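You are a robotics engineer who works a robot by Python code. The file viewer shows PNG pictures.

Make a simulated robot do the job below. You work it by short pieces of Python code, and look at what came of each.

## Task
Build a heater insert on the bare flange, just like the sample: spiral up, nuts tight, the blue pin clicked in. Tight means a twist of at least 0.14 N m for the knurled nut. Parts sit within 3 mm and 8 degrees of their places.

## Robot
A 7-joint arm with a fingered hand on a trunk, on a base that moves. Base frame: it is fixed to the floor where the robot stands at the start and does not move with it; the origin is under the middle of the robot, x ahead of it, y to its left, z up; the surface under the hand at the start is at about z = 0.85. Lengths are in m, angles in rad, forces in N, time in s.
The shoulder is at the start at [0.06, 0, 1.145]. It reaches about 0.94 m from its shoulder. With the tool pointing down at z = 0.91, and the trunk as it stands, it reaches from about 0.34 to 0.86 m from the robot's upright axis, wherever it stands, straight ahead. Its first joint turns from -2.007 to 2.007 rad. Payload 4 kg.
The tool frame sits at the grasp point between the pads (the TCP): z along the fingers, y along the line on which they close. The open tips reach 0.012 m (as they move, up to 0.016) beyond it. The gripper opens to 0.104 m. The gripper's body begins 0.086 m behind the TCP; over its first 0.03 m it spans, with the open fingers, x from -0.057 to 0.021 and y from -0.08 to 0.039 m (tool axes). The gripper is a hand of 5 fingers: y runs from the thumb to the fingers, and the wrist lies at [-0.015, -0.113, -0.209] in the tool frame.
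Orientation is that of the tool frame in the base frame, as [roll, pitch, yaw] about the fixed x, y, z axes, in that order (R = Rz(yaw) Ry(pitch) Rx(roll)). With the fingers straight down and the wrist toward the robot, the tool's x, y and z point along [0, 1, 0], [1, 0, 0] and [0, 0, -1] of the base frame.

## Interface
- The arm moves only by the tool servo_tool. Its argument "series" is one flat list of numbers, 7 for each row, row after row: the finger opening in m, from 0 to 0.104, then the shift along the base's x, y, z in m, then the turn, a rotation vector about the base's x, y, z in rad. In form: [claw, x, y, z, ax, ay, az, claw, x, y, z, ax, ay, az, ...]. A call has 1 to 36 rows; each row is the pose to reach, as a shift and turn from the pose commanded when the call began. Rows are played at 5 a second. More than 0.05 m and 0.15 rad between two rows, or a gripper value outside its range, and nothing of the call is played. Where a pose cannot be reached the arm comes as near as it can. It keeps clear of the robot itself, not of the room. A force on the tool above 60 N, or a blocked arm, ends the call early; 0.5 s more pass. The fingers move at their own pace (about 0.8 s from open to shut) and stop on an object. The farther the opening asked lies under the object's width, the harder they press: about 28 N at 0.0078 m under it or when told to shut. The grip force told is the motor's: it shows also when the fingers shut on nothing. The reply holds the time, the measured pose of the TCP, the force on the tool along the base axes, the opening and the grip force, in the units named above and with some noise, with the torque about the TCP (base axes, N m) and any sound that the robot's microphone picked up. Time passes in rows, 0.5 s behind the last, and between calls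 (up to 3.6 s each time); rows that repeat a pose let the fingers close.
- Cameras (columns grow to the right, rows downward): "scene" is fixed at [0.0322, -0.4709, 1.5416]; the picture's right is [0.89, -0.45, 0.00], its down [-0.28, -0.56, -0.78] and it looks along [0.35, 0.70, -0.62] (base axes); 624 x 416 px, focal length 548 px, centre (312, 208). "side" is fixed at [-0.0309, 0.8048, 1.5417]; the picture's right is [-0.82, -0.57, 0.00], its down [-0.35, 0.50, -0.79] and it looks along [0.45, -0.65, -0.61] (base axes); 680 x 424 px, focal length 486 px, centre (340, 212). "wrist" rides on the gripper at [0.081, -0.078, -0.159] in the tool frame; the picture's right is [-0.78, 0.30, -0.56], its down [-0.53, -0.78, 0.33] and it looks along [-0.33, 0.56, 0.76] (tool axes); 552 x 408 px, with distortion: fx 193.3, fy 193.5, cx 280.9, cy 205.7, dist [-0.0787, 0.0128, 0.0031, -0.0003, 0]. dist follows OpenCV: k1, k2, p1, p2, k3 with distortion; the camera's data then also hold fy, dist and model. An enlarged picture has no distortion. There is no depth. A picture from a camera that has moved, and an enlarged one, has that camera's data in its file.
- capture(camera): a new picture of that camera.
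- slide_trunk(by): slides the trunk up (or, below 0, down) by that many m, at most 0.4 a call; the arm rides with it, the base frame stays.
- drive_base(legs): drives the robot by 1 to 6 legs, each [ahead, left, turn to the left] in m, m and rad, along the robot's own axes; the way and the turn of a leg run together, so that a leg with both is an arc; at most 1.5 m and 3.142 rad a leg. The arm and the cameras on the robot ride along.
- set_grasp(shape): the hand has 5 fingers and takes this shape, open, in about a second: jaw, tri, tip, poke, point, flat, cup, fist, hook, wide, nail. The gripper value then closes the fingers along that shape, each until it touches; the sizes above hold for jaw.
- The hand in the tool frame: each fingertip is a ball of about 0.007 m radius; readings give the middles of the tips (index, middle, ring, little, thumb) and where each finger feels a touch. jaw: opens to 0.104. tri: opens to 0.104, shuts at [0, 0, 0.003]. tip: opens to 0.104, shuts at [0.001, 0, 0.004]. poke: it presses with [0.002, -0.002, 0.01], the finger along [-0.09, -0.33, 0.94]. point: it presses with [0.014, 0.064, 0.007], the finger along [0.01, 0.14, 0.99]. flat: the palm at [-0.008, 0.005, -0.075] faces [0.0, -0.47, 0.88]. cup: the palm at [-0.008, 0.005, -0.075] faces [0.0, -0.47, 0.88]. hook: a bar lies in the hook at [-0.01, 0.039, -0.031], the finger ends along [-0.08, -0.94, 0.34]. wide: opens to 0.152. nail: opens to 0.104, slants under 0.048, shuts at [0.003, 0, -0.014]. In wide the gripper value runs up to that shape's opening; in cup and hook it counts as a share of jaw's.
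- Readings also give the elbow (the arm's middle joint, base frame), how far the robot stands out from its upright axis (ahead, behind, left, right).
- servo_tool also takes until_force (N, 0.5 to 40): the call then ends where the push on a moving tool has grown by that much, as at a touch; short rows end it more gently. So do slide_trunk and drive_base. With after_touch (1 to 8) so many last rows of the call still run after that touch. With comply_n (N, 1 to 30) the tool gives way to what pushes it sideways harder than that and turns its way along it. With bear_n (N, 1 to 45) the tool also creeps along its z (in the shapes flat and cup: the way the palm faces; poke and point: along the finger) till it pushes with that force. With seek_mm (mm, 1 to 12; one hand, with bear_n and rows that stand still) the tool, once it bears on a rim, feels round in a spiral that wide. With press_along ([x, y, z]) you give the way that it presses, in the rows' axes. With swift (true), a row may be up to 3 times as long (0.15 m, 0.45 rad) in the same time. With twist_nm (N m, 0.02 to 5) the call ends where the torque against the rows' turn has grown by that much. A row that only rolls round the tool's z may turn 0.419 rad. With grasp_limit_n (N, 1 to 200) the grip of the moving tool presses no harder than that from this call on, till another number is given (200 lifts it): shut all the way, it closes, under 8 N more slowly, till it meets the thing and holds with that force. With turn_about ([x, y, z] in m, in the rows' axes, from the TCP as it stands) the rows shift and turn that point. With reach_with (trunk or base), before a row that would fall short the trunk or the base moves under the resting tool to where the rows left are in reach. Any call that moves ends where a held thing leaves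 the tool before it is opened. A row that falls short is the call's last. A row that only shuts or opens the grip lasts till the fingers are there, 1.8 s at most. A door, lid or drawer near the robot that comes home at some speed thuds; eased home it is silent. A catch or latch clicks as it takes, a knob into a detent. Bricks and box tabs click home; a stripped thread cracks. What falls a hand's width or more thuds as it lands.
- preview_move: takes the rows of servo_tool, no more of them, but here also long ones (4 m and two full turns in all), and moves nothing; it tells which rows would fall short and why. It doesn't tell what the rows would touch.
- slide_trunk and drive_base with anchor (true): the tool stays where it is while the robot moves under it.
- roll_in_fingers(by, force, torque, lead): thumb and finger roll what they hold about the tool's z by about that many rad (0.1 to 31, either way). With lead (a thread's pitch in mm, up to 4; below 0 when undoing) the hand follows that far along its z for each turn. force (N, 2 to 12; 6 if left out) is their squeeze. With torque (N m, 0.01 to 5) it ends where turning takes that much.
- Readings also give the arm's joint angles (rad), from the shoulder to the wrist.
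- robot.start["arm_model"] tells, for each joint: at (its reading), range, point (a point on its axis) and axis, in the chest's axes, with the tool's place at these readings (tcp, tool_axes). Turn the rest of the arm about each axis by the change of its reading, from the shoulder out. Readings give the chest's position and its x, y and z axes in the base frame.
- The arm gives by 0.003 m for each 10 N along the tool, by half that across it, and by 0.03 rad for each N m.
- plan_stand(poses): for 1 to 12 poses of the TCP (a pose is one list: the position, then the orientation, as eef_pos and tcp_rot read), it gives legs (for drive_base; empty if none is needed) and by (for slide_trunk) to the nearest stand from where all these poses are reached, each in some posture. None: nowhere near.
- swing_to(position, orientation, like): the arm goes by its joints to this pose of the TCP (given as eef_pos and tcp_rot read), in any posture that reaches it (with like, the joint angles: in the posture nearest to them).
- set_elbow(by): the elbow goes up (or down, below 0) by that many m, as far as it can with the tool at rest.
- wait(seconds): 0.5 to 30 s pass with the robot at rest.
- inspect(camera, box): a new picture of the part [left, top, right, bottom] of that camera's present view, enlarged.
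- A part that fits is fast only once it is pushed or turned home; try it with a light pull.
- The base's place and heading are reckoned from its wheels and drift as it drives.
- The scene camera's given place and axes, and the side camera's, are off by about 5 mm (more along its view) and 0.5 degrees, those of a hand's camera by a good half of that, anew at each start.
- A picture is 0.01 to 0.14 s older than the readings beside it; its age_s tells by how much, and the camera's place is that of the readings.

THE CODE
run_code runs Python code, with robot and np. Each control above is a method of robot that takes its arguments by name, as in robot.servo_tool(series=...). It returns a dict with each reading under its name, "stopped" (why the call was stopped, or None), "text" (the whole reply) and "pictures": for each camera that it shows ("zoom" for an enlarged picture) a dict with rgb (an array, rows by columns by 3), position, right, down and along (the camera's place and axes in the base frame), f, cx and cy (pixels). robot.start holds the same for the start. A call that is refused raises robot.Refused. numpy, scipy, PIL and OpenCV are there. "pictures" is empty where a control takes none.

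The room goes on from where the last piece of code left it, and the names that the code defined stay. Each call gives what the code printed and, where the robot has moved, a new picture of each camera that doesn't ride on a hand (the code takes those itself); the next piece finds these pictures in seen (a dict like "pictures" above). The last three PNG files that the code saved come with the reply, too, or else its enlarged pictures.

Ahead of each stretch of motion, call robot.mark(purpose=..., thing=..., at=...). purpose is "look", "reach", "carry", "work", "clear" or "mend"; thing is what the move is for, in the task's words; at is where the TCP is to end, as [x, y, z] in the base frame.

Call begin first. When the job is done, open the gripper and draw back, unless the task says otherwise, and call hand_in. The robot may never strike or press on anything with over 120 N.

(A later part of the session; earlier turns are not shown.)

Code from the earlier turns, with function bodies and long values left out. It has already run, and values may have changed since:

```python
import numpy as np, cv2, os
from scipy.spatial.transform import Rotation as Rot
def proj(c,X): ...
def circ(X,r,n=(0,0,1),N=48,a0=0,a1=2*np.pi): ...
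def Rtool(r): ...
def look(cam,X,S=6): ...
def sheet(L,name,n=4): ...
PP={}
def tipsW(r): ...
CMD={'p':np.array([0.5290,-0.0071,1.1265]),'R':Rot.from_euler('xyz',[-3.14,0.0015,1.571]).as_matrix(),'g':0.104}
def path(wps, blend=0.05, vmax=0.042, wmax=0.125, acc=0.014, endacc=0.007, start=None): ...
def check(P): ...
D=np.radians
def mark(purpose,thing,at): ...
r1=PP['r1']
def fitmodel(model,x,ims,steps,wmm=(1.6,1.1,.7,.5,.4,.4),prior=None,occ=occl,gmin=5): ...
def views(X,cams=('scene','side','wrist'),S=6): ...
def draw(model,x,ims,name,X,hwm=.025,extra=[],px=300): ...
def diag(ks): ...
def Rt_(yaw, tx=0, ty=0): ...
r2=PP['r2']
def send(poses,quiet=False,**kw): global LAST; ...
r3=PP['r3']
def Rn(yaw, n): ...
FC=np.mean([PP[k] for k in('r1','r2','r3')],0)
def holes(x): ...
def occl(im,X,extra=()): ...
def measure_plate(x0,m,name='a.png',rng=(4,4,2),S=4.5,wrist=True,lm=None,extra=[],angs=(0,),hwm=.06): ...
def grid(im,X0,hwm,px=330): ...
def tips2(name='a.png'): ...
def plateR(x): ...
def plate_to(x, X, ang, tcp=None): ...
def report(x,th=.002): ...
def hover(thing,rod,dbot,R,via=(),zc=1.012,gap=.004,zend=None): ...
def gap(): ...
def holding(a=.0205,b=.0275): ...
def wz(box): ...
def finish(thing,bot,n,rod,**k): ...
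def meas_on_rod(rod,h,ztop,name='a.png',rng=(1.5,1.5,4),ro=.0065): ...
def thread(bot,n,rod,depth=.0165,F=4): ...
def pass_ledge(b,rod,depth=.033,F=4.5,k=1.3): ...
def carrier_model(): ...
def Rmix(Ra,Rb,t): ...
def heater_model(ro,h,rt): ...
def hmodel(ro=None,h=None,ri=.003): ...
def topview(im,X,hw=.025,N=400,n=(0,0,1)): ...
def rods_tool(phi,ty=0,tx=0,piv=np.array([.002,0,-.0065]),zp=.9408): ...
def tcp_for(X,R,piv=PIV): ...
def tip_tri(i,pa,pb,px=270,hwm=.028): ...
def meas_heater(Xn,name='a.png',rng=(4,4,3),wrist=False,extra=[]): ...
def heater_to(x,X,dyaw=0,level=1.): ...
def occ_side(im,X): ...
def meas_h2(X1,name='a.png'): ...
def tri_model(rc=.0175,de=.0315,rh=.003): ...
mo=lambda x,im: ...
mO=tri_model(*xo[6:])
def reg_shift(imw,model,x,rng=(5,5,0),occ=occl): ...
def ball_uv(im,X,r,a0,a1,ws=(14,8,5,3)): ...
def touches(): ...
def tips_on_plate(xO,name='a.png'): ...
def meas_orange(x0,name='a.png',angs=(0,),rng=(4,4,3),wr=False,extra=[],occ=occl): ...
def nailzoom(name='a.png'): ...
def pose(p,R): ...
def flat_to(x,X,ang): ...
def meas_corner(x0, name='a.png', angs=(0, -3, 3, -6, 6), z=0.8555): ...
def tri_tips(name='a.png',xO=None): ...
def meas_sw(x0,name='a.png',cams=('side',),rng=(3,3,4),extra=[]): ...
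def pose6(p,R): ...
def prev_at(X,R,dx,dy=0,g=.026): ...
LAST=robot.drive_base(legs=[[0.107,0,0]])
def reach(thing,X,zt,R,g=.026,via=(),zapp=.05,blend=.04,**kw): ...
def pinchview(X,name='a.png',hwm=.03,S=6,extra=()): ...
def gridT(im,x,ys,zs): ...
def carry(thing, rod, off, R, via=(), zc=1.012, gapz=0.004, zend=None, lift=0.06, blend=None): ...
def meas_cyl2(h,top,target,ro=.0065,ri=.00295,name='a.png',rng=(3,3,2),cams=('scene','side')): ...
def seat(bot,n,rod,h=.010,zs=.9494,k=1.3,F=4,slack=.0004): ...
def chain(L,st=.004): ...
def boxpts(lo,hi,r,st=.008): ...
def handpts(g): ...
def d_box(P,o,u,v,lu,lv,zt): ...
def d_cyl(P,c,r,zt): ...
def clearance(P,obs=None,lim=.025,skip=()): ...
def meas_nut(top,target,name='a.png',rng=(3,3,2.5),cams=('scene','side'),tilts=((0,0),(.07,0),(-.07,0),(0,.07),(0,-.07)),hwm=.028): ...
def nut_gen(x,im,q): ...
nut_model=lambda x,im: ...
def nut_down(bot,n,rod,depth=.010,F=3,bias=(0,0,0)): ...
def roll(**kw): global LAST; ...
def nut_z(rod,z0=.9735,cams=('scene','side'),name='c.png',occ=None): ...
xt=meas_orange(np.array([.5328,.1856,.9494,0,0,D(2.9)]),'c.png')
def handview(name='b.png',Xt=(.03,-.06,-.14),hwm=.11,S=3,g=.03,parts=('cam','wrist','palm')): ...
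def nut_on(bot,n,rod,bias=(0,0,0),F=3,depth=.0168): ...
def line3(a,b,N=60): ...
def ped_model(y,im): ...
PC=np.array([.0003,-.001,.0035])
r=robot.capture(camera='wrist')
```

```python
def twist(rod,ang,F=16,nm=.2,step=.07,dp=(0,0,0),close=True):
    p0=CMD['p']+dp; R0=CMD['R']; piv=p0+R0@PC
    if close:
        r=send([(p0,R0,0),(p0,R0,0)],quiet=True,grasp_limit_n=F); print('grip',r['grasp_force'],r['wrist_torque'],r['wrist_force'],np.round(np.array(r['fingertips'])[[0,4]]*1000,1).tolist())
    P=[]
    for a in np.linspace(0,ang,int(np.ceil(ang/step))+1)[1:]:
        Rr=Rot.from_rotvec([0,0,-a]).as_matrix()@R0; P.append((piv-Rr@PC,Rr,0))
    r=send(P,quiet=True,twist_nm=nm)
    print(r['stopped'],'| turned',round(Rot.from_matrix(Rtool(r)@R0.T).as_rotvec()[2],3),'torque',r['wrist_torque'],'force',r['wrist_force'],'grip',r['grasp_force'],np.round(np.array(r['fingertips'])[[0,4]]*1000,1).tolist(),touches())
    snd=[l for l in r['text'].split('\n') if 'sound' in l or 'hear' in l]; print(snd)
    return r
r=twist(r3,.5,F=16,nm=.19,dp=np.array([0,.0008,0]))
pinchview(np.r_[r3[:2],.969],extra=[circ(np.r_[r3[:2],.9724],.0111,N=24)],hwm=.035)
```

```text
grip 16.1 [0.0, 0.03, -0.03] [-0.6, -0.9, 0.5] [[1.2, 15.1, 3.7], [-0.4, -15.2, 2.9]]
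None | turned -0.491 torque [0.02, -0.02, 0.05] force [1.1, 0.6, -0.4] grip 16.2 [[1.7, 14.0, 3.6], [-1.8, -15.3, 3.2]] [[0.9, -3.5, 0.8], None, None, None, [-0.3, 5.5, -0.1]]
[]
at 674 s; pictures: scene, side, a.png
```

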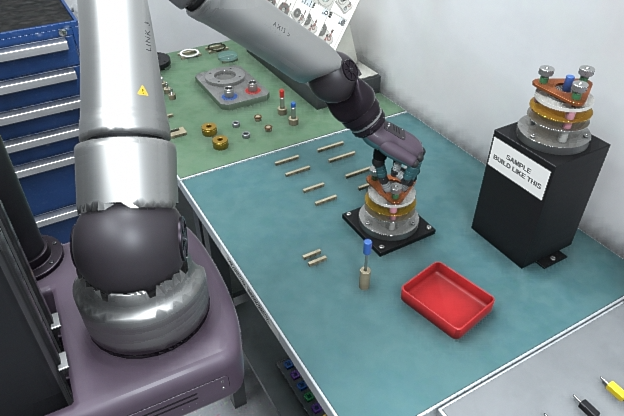

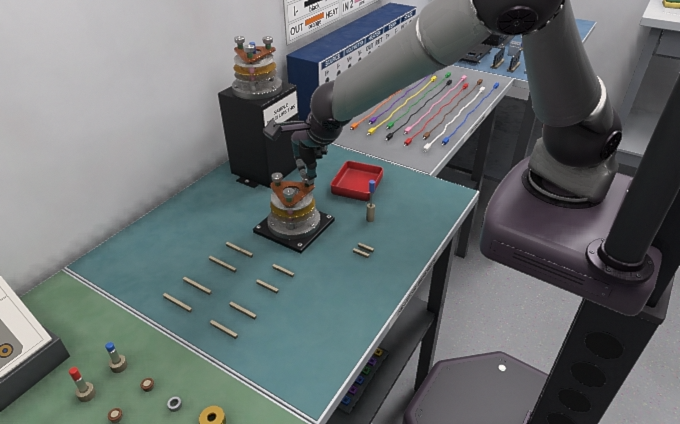

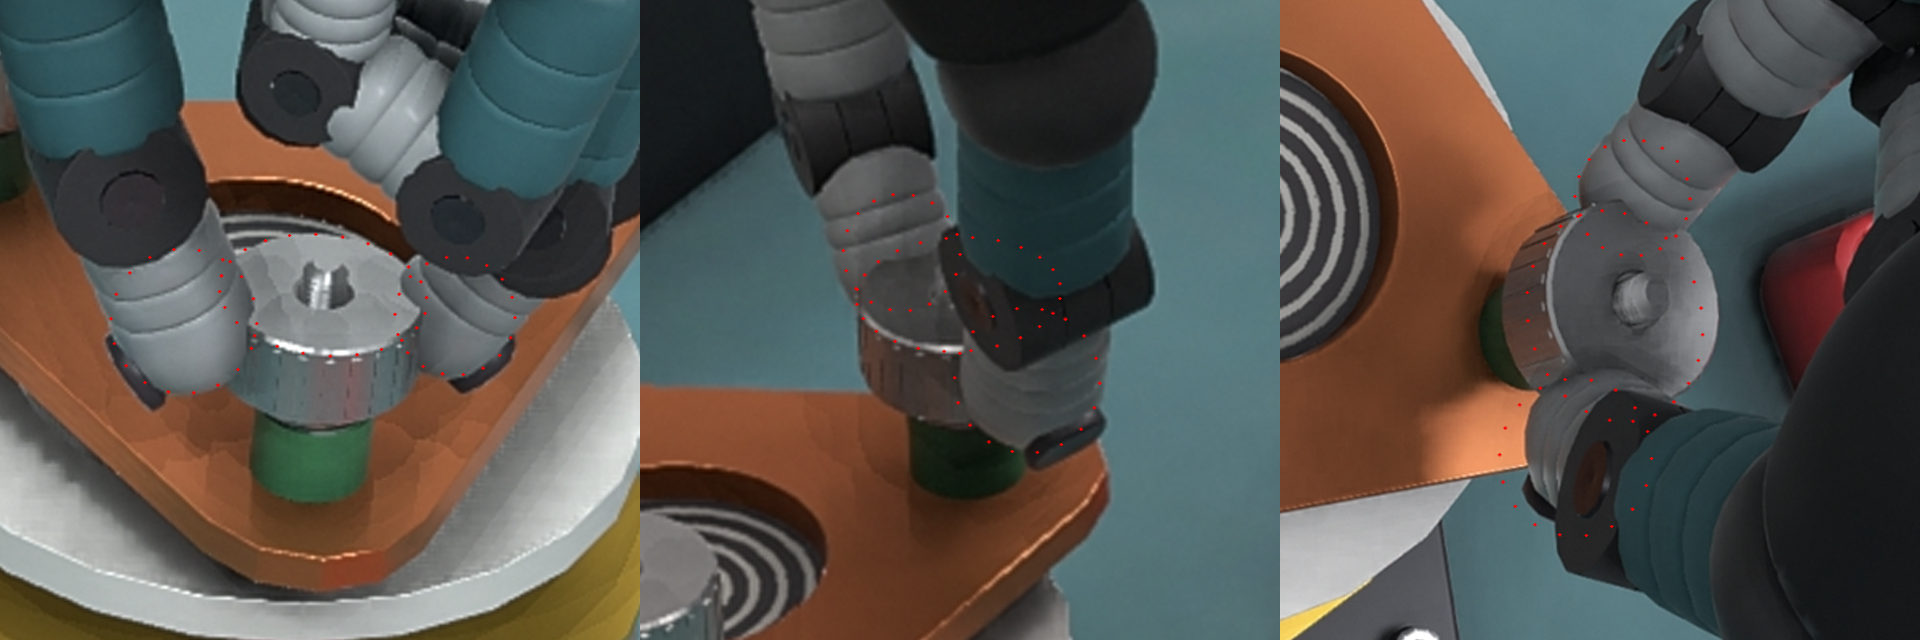

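```python
def to_nut(rod,ztop,yaw=0,corr=(0,-.0007,0),g=.030):
    p0=CMD['p'].copy(); R0=CMD['R']; R=Rt_(yaw,0,0); tgt=np.r_[rod[:2],ztop-.0045]-R@PC+corr
    P=[(p0,R0,g)]+path([(np.r_[p0[:2],1.0],None,g),(np.r_[tgt[:2],1.0],R,g),(tgt,R,g-.002)],blend=.012,start=(p0,R0,g),acc=.01)
    c=clearance(P,lim=.004); print(len(P),c,check(P))
    mark('reach','knurled nut',tgt); r=send(P,quiet=True); print(r['stopped'],r['wrist_torque'],tipsW(LAST)[[0,4]].mean(0))
    pinchview(np.r_[rod[:2],ztop-.004],extra=[circ(np.r_[rod[:2],ztop],.0111,N=24)],hwm=.035)
to_nut(r2,.9734)
```

```text
12 {('thumb', 'rods'): (np.float64(0.8), 11), ('index', 'rods'): (np.float64(3.3), 11)} every row is in reach
None [-0.01, 0.0, 0.01] [0.5677 0.1855 0.9689]
at 677 s; pictures: scene, side, a.png
```

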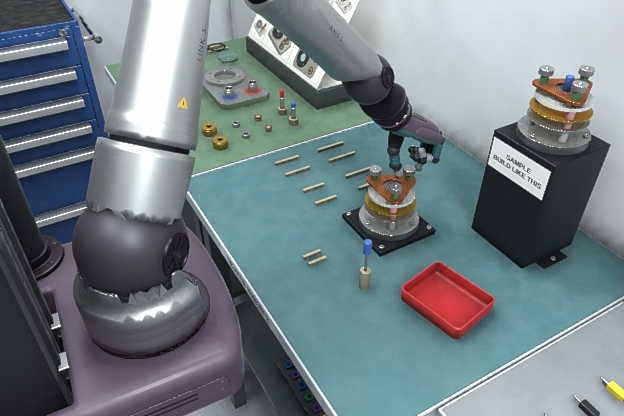

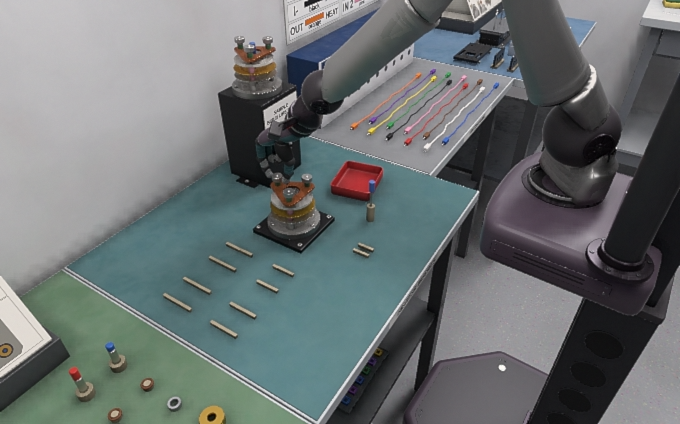

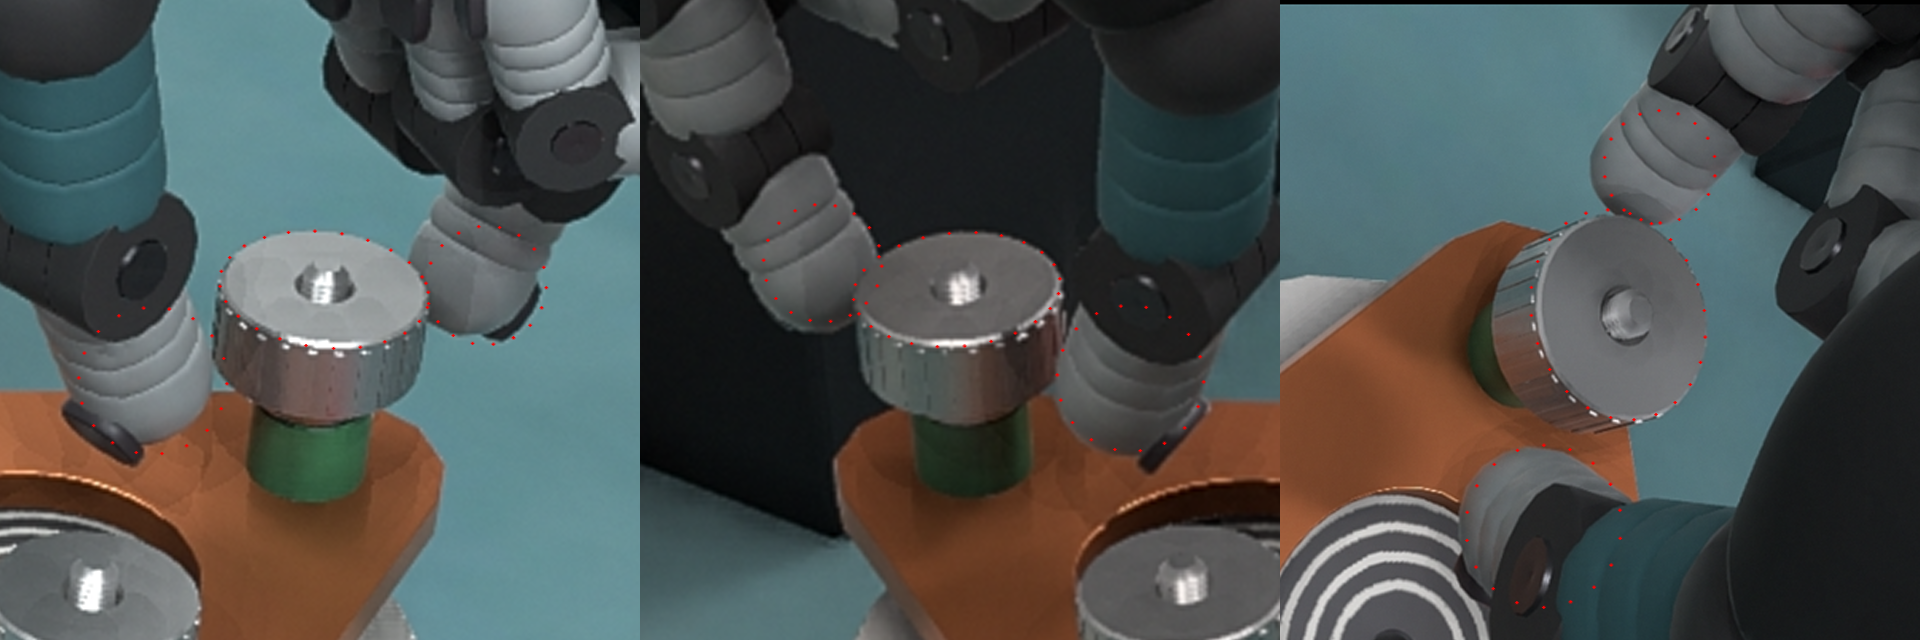

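```python
mark('work','knurled nut',np.r_[r2[:2],.9714])
send([(CMD['p']+[.0012,0,0],CMD['R'],.024)],quiet=True)
r=roll(by=7.5,lead=1.0,torque=0.19,force=11)
nut_z(r2,z0=.9726,name='a.png')
pinchview(np.r_[FC[:2],.96],name='b.png',hwm=.07,S=4)
```

```text
time_s: 704.3
eef_pos: [0.5687, 0.1879, 0.9717]
tcp_rot: [3.14, 0.0, 1.577]
wrist_force: [0.0, 0.3, 0.3]
mean force: [0.23, -0.04, 0.19]
wrist_torque: [0.01, -0.03, -0.02]
gripper_width: 0.0244
grasp_force: 0.1
shape: tip
fingertips: [[0.0066, 0.0179, 0.0036], [-0.0087, -0.0031, -0.0513], [-0.025, -0.0077, -0.0588], [-0.0364, -0.0053, -0.0667], [-0.0059, -0.0191, 0.0035]]
joint angles: [-0.747, 0.641, -0.438, 1.808, -0.091, 0.141, 0.545]
elbow: [0.21, 0.139, 1.4311]
trunk travel left (down, up): [-0.731, 0.259]
robot x, y, heading: [-0.0033, -0.0027, 0.003]
stands out: [0.617, 0.276, 0.276, 0.276]
chest position: [-0.0005, 0.0001, 1.1504]
chest axes: [[1.0, -0.0019, -0.0014], [0.0019, 1.0, -0.0014], [0.0014, 0.0014, 1.0]]
fingers rolled: 7.522
strokes: 12
scene 0.9723 [0.9723] 0.101 72
side 0.9722 [0.9724] 0.102 79
at 704 s; pictures: scene, side, a.png, b.png
```

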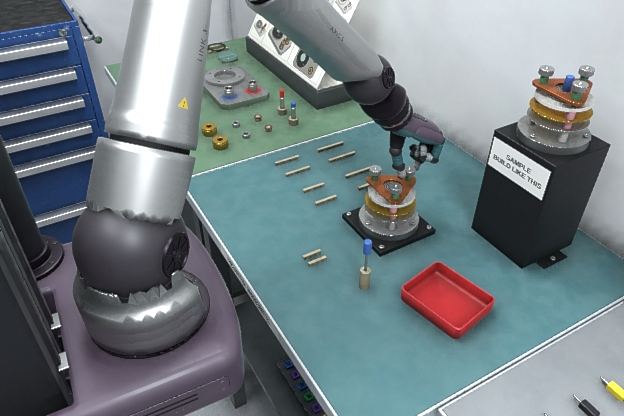

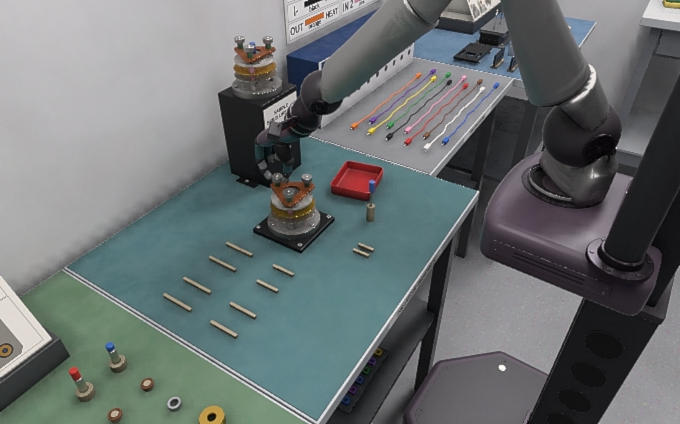

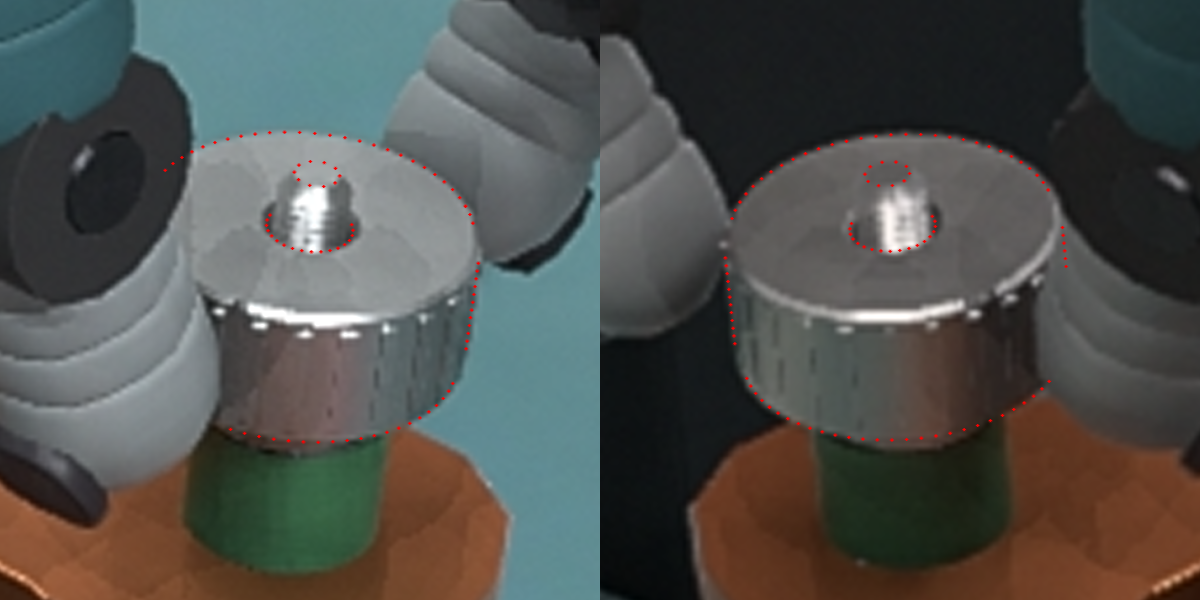

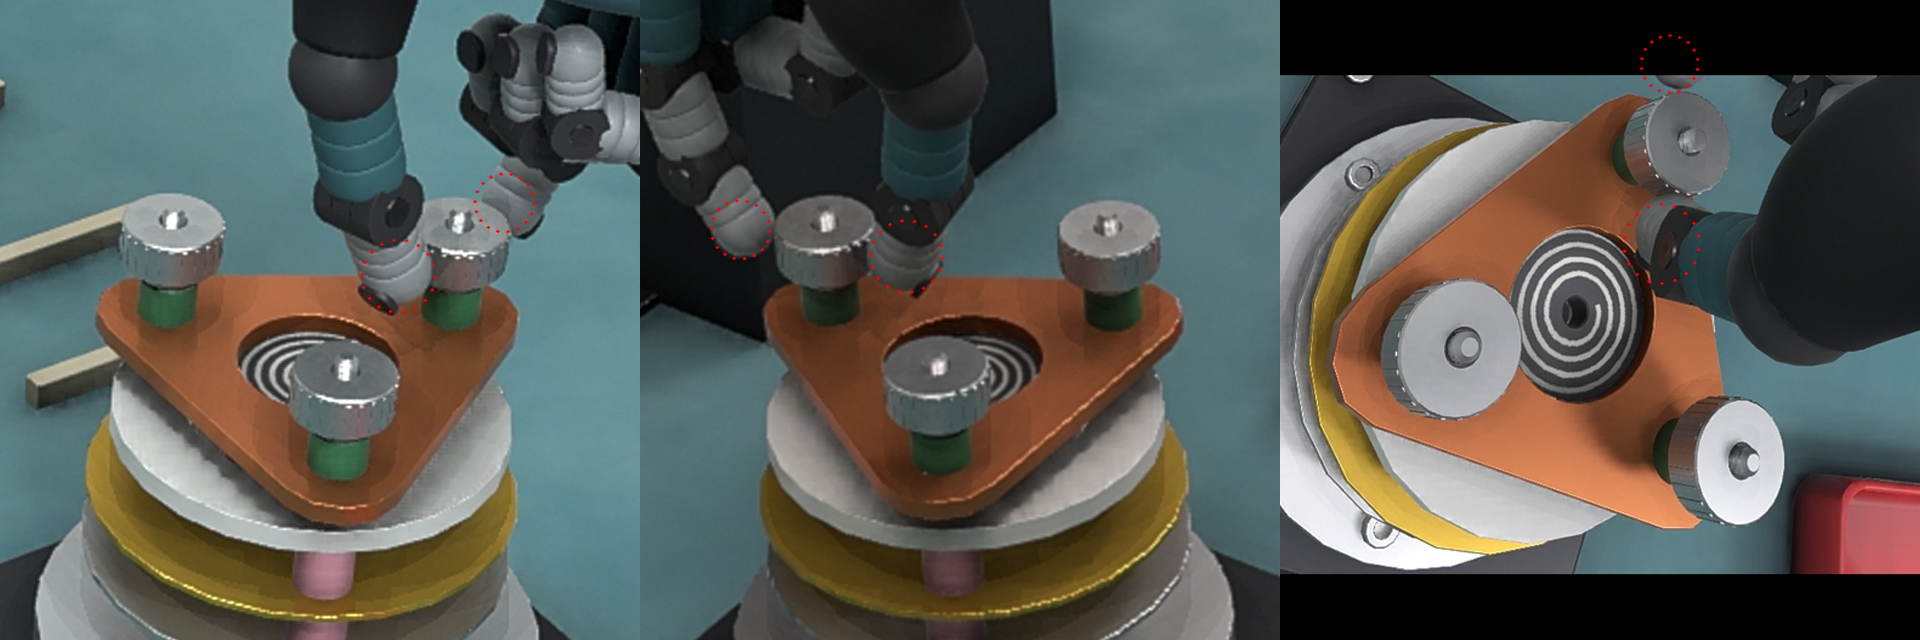

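```python
to_nut(r1,.9732,corr=(.0006,-.0009,0))
```

```text
9 {('index', 'rods'): (np.float64(3.6), 0), ('thumb', 'rods'): (np.float64(0.2), 8)} every row is in reach
None [0.01, -0.01, -0.01] [0.5148 0.2141 0.9672]
at 707 s; pictures: scene, side, a.png
```

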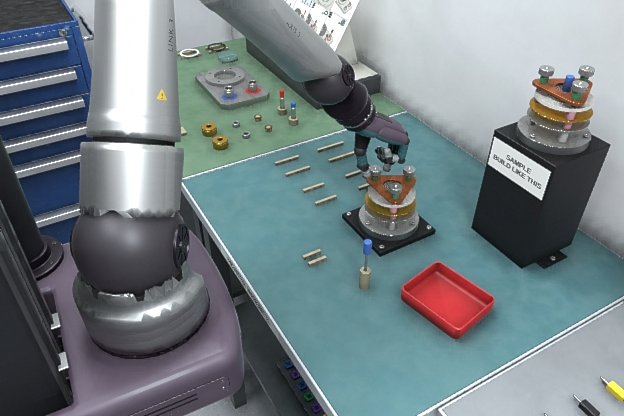

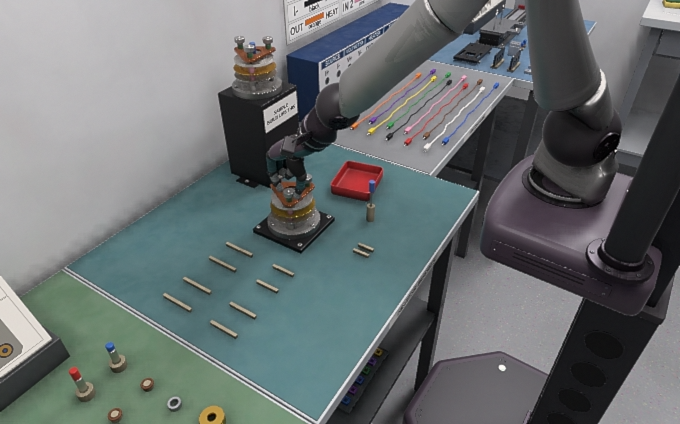

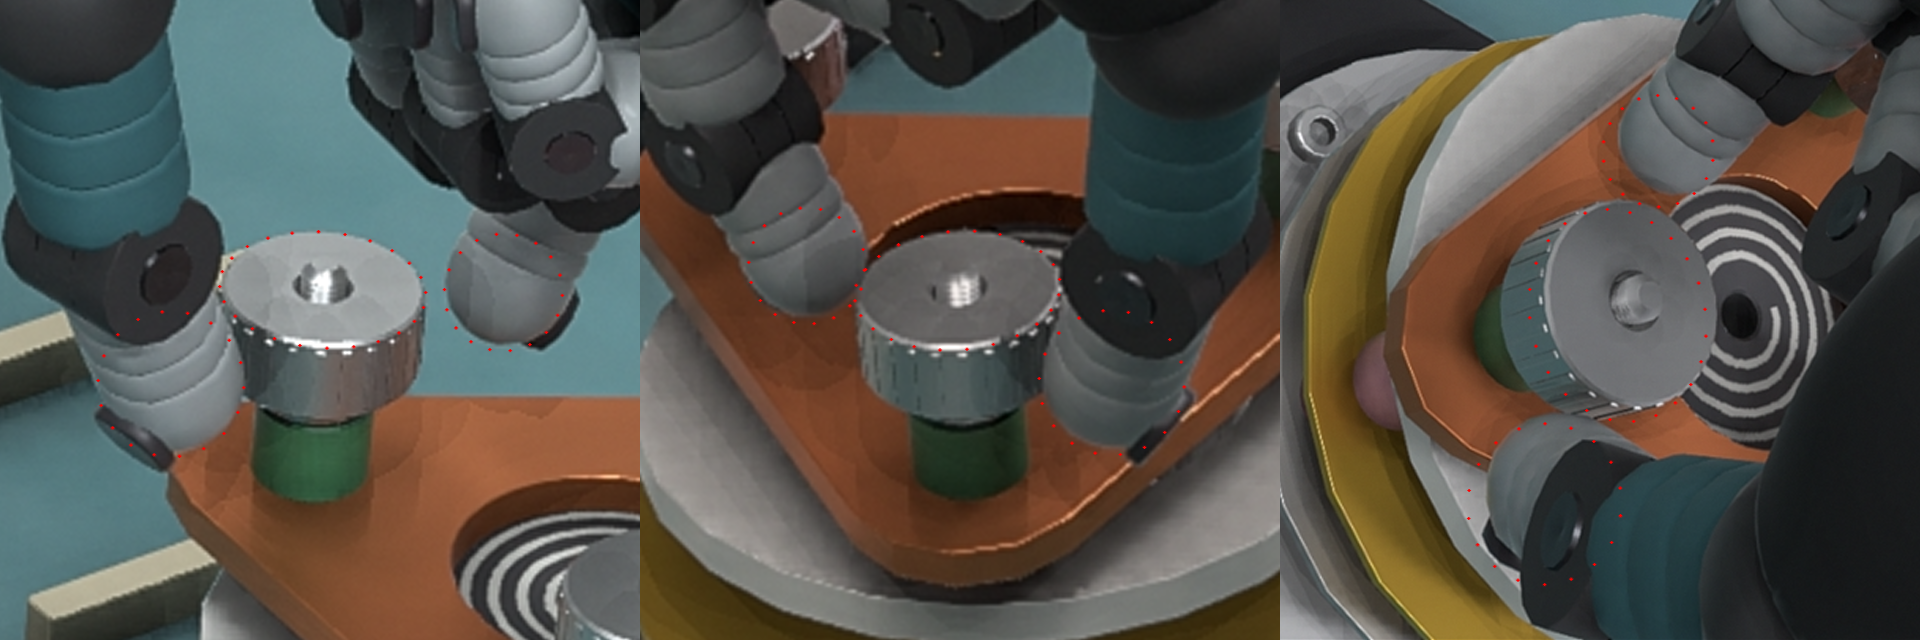

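```python
mark('work','knurled nut',np.r_[r1[:2],.9714])
send([(CMD['p']+[-.0014,.0012,.0003],CMD['R'],.024)],quiet=True)
r=roll(by=7,lead=1.0,torque=0.19,force=11)
nut_z(r1,z0=.9724,name='a.png')
pinchview(np.r_[FC[:2],.96],name='b.png',hwm=.07,S=4)
```

```text
time_s: 731.5
eef_pos: [0.5138, 0.2146, 0.971]
tcp_rot: [3.139, 0.0, 1.569]
wrist_force: [0.8, -0.3, 0.3]
mean force: [-0.05, -0.26, 0.02]
wrist_torque: [0.0, 0.0, 0.0]
gripper_width: 0.018
grasp_force: 0.1
shape: tip
fingertips: [[0.0067, 0.0169, 0.005], [-0.008, -0.0036, -0.0506], [-0.025, -0.0061, -0.059], [-0.0372, -0.0073, -0.064], [-0.0069, -0.0175, 0.0026]]
joint angles: [-1.018, 0.613, -0.609, 1.936, -0.093, 0.122, 0.686]
elbow: [0.1599, 0.1718, 1.4358]
trunk travel left (down, up): [-0.731, 0.259]
robot x, y, heading: [-0.0033, -0.0027, 0.003]
stands out: [0.561, 0.276, 0.276, 0.276]
chest position: [-0.0009, 0.0002, 1.1504]
chest axes: [[1.0, -0.0019, -0.0011], [0.0019, 1.0, -0.0016], [0.0011, 0.0016, 1.0]]
fingers rolled: 7.121
strokes: 11
scene 0.9721 [0.9722] 0.095 63
side 0.972 [0.9721] 0.1 77
at 732 s; pictures: scene, side, a.png, b.png
```

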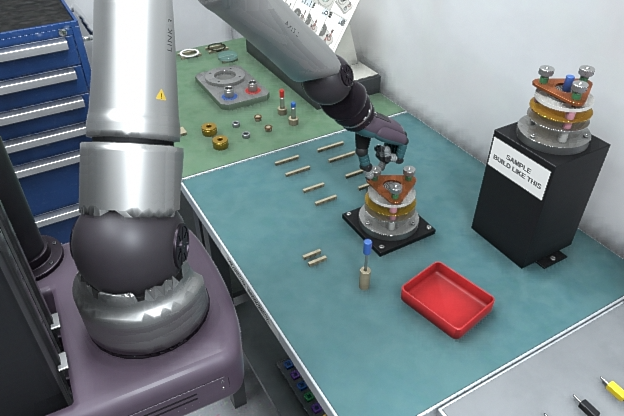

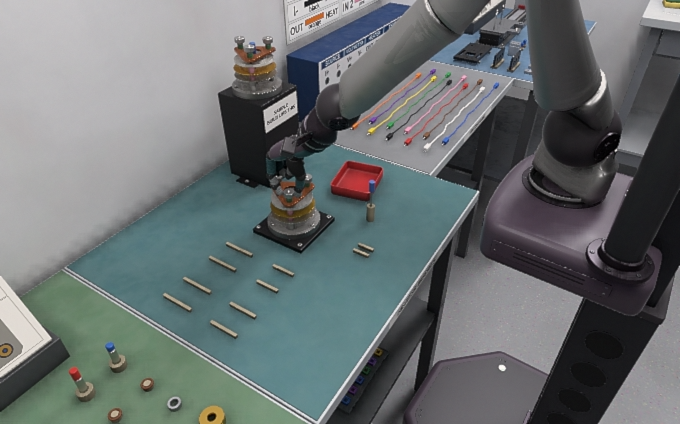

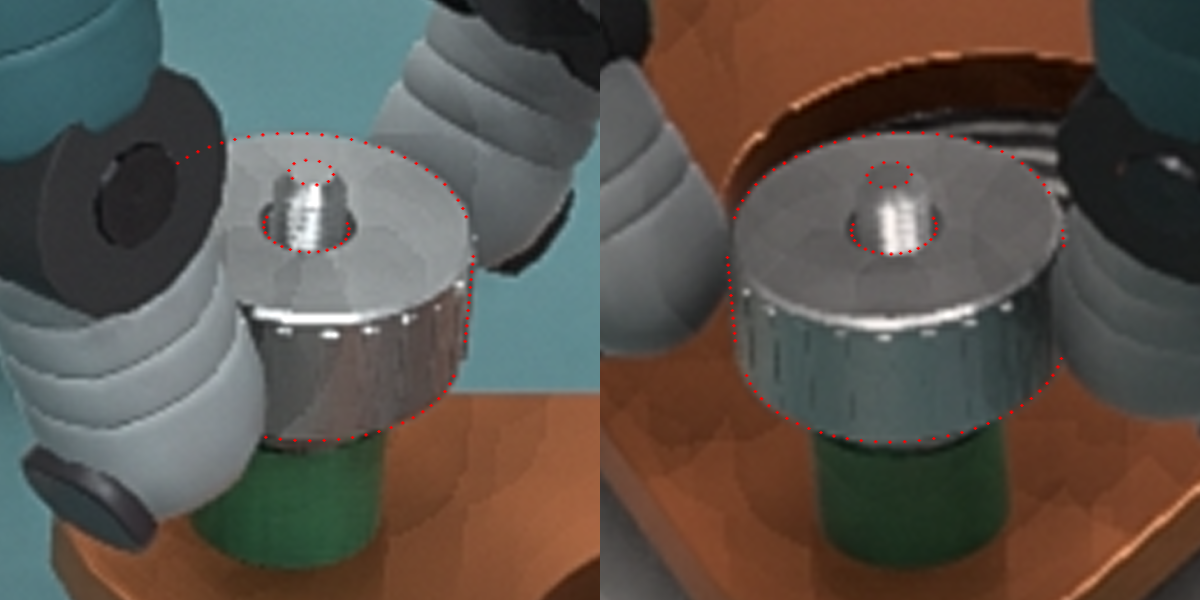

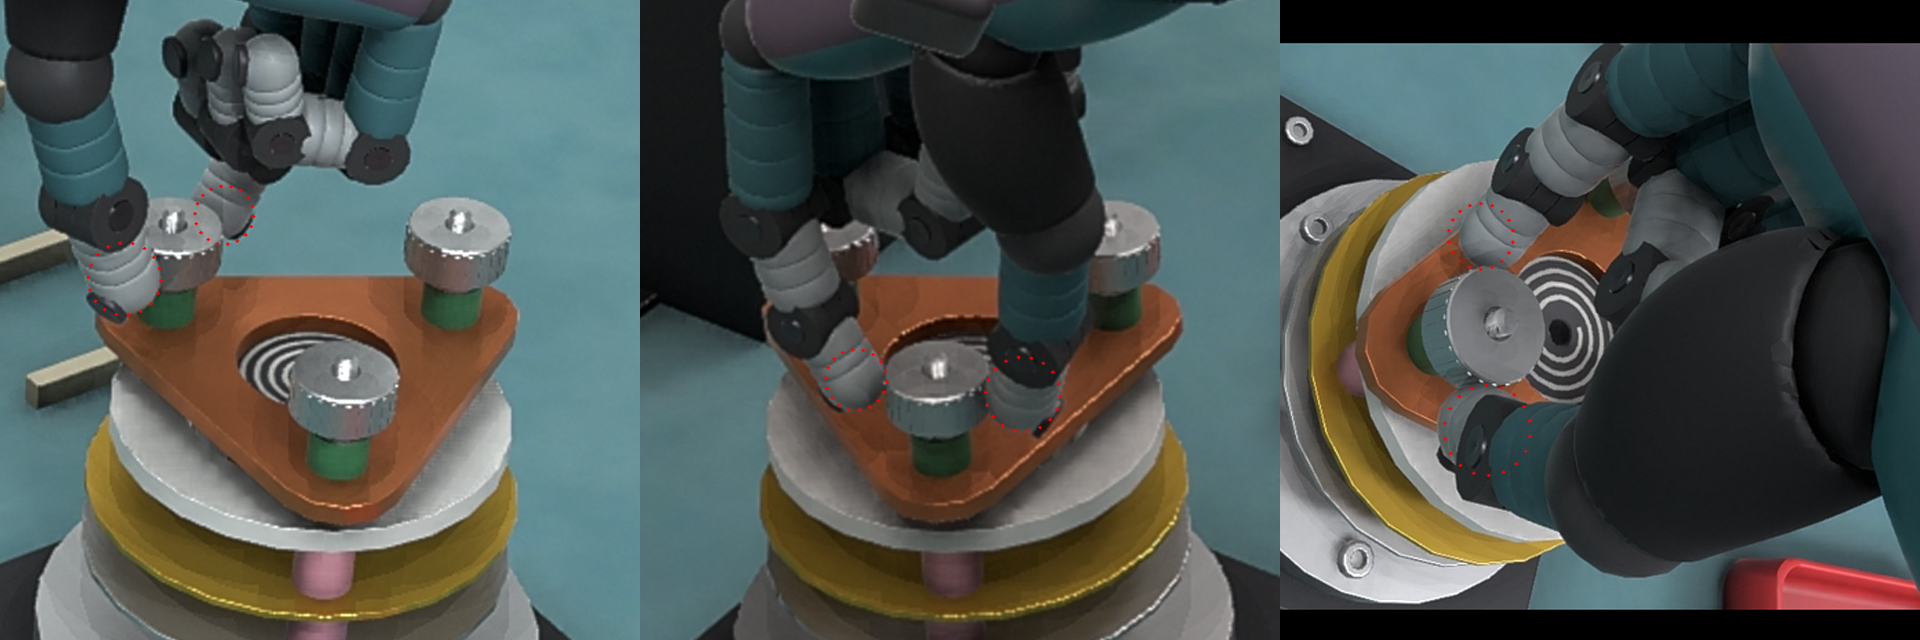

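```python
r=twist(r1,.5,F=16,nm=.19)
for i in range(2):
    LAST=robot.wait(seconds=.5); print(LAST['wrist_torque'],LAST['wrist_force'])
def plate_z(name='b.png'):
    global xt
    m=lambda y,im: mO(np.r_[y,D(2.9)],im)
    ims=views(np.r_[FC[:2],.949],cams=('scene','side'),S=5.5)
    def occ2(im,X):
        o=occl(im,X); c=im.c['p']
        for q in(r1,r2,r3):
            for z,rr in((.9725,.0125),(.968,.0125),(.963,.0125),(.958,.008),(.953,.008)):
                Q=np.r_[q[:2],z]; v=X-c; v/=np.linalg.norm(v,axis=1)[:,None]; w=Q-c
                o=o|(np.linalg.norm(np.cross(v,w),axis=1)<rr)
        return o
    y,info=fitmodel(m,[.5328,.1856,.9488,0,0],ims,[1e-3]*3+[.025]*2,wmm=(1.2,.8,.5,.4,.4),occ=occ2); print(y[:3],np.degrees(y[3:]),info)
    draw(m,y,ims,name,y[:3],hwm=.06,px=400); return y
plate_z()
```

```text
grip 16.1 [0.01, -0.03, -0.04] [-1.9, -2.9, 0.6] [[3.8, 13.6, 4.0], [0.6, -15.6, 3.0]]
None | turned -0.494 torque [-0.01, -0.02, 0.12] force [-3.2, -4.7, -1.0] grip 15.9 [[4.0, 12.6, 4.1], [-1.3, -14.8, 3.1]] [[-0.9, -2.7, -0.5], None, None, None, [0.7, 3.2, 0.0]]
[]
[-0.08, -0.01, 0.09] [-3.6, -3.8, 0.9]
[-0.07, -0.01, 0.09] [-3.2, -5.2, 1.2]
[0.5329 0.1852 0.9484] [-0.0249  0.0647] {'med': 0.048, 'n': 73, 'sd': array([0.1 , 0.07, 0.08, 3.94, 3.21])}
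at 736 s; pictures: scene, side, b.png
```

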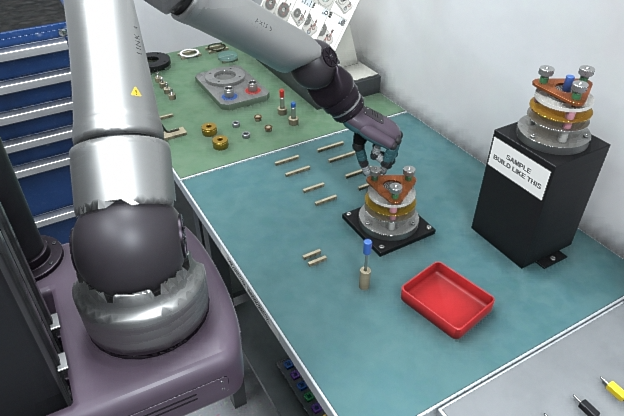

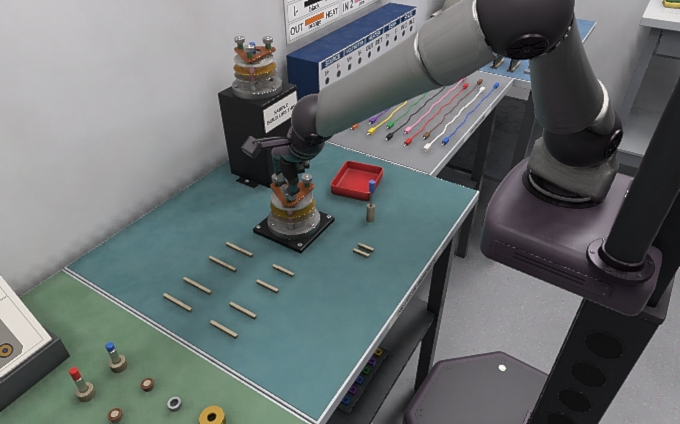

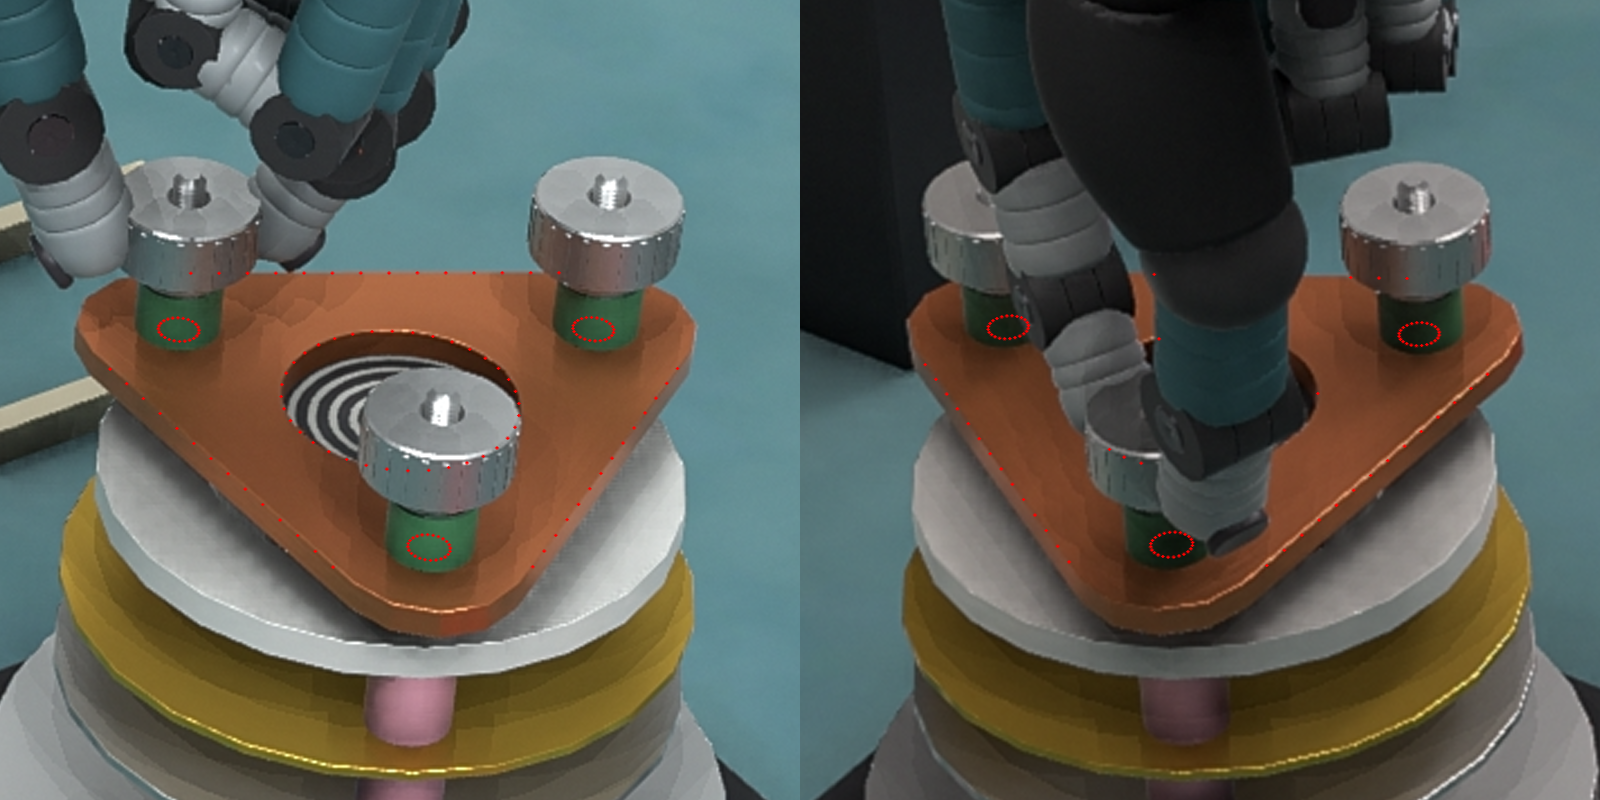

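```python
SC=np.mean([PP[k] for k in('sn1','sn2','sn3')],0); print(SC)
def ring_model(rr):
    def f(y,im):
        X=y[:3]; v=im.c['p']-X; v[2]=0; v/=np.linalg.norm(v); s_=np.array([-v[1],v[0],0]); t=np.linspace(-1.45,1.45,60)
        return X+y[3]*(np.outer(np.cos(t),v)+np.outer(np.sin(t),s_)),-np.outer(np.sin(t),v)+np.outer(np.cos(t),s_)
    return f
# unrolled views of both stacks at the same scale: vertical plane through the near rod
def vplane(im,X,hw=.03,z0=0,z1=.11,ppm=8):
    v=im.c['p']-X; v[2]=0; v/=np.linalg.norm(v); s_=np.array([-v[1],v[0],0])
    u=np.arange(-hw,hw,1e-3/ppm); z=np.arange(z1,z0,-1e-3/ppm)
    P=X+u[None,:,None]*s_+z[:,None,None]*np.array([0,0,1.])
    return np.clip(im.samp(proj(im.c,P)),0,255).astype(np.uint8)
L=[]
for X,ztip,S in((r3,.9766,6),(PP['sn3'],1.1842,3.6)):
    im=look('scene',np.r_[X[:2],ztip-.05],S=S); a=vplane(im,np.r_[X[:2],ztip],hw=.035,z0=-.115,z1=.01).copy()
    for k in range(0,125,5): a[k*8,:(24 if k%10==0 else 12)]=(255,0,0)
    L.append(a)
sheet(L,'a.png',2)
```

```text
[0.7392 0.0451 1.1822]
at 736 s; pictures: a.png
```

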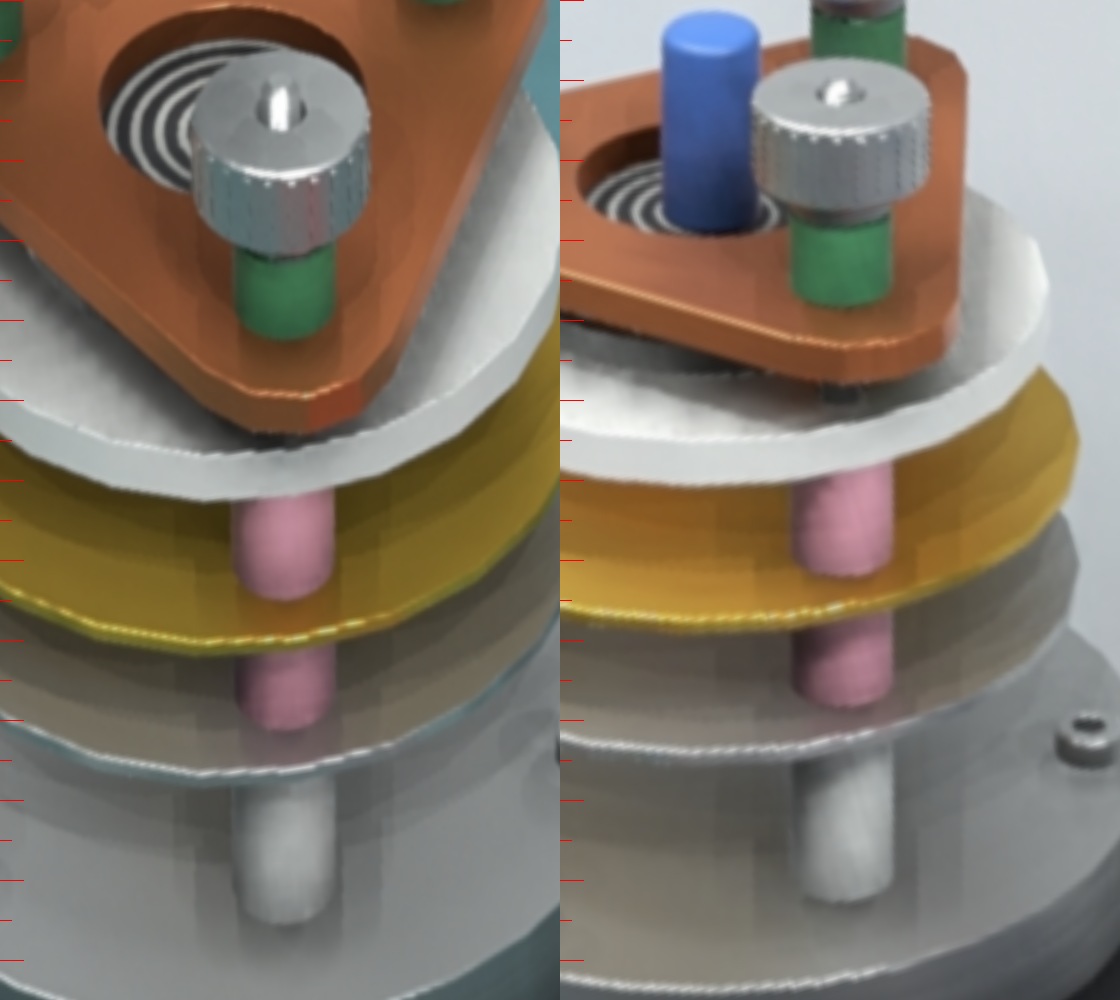

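```python
p=CMD['p']+[-.0010,-.0016,0]
send([(p,CMD['R'],.022)],quiet=True)
r=roll(by=2.8,lead=0.9,torque=0.16,force=12)
nut_z(r1,z0=.972,name='a.png',cams=('scene',)); plate_z()
```

```text
time_s: 751.9
eef_pos: [0.513, 0.2127, 0.9705]
tcp_rot: [3.139, 0.005, 1.068]
wrist_force: [-0.6, 0.0, -0.1]
mean force: [0.06, 0.69, 0.02]
wrist_torque: [-0.03, 0.01, -0.02]
gripper_width: 0.0184
grasp_force: 0.0
shape: tip
fingertips: [[0.0083, 0.0156, 0.0047], [-0.0082, -0.0041, -0.05], [-0.025, -0.0061, -0.0587], [-0.0365, -0.0077, -0.0652], [-0.0078, -0.017, 0.0034]]
joint angles: [-1.309, 0.826, -0.92, 1.81, 0.077, 0.466, 1.11]
elbow: [0.1238, 0.2481, 1.3876]
trunk travel left (down, up): [-0.731, 0.259]
robot x, y, heading: [-0.0034, -0.0026, 0.003]
stands out: [0.562, 0.276, 0.325, 0.276]
chest position: [-0.0023, 0.0029, 1.1521]
chest axes: [[1.0, -0.0017, -0.001], [0.0017, 1.0, -0.0019], [0.001, 0.0019, 1.0]]
fingers rolled: 2.915
strokes: 6
scene 0.9719 [0.9719] 0.109 90
[0.5329 0.1853 0.9483] [-0.2871  0.3084] {'med': 0.065, 'n': 75, 'sd': array([0.09, 0.06, 0.07, 3.47, 2.91])}
at 752 s; pictures: scene, side, a.png, b.png
```

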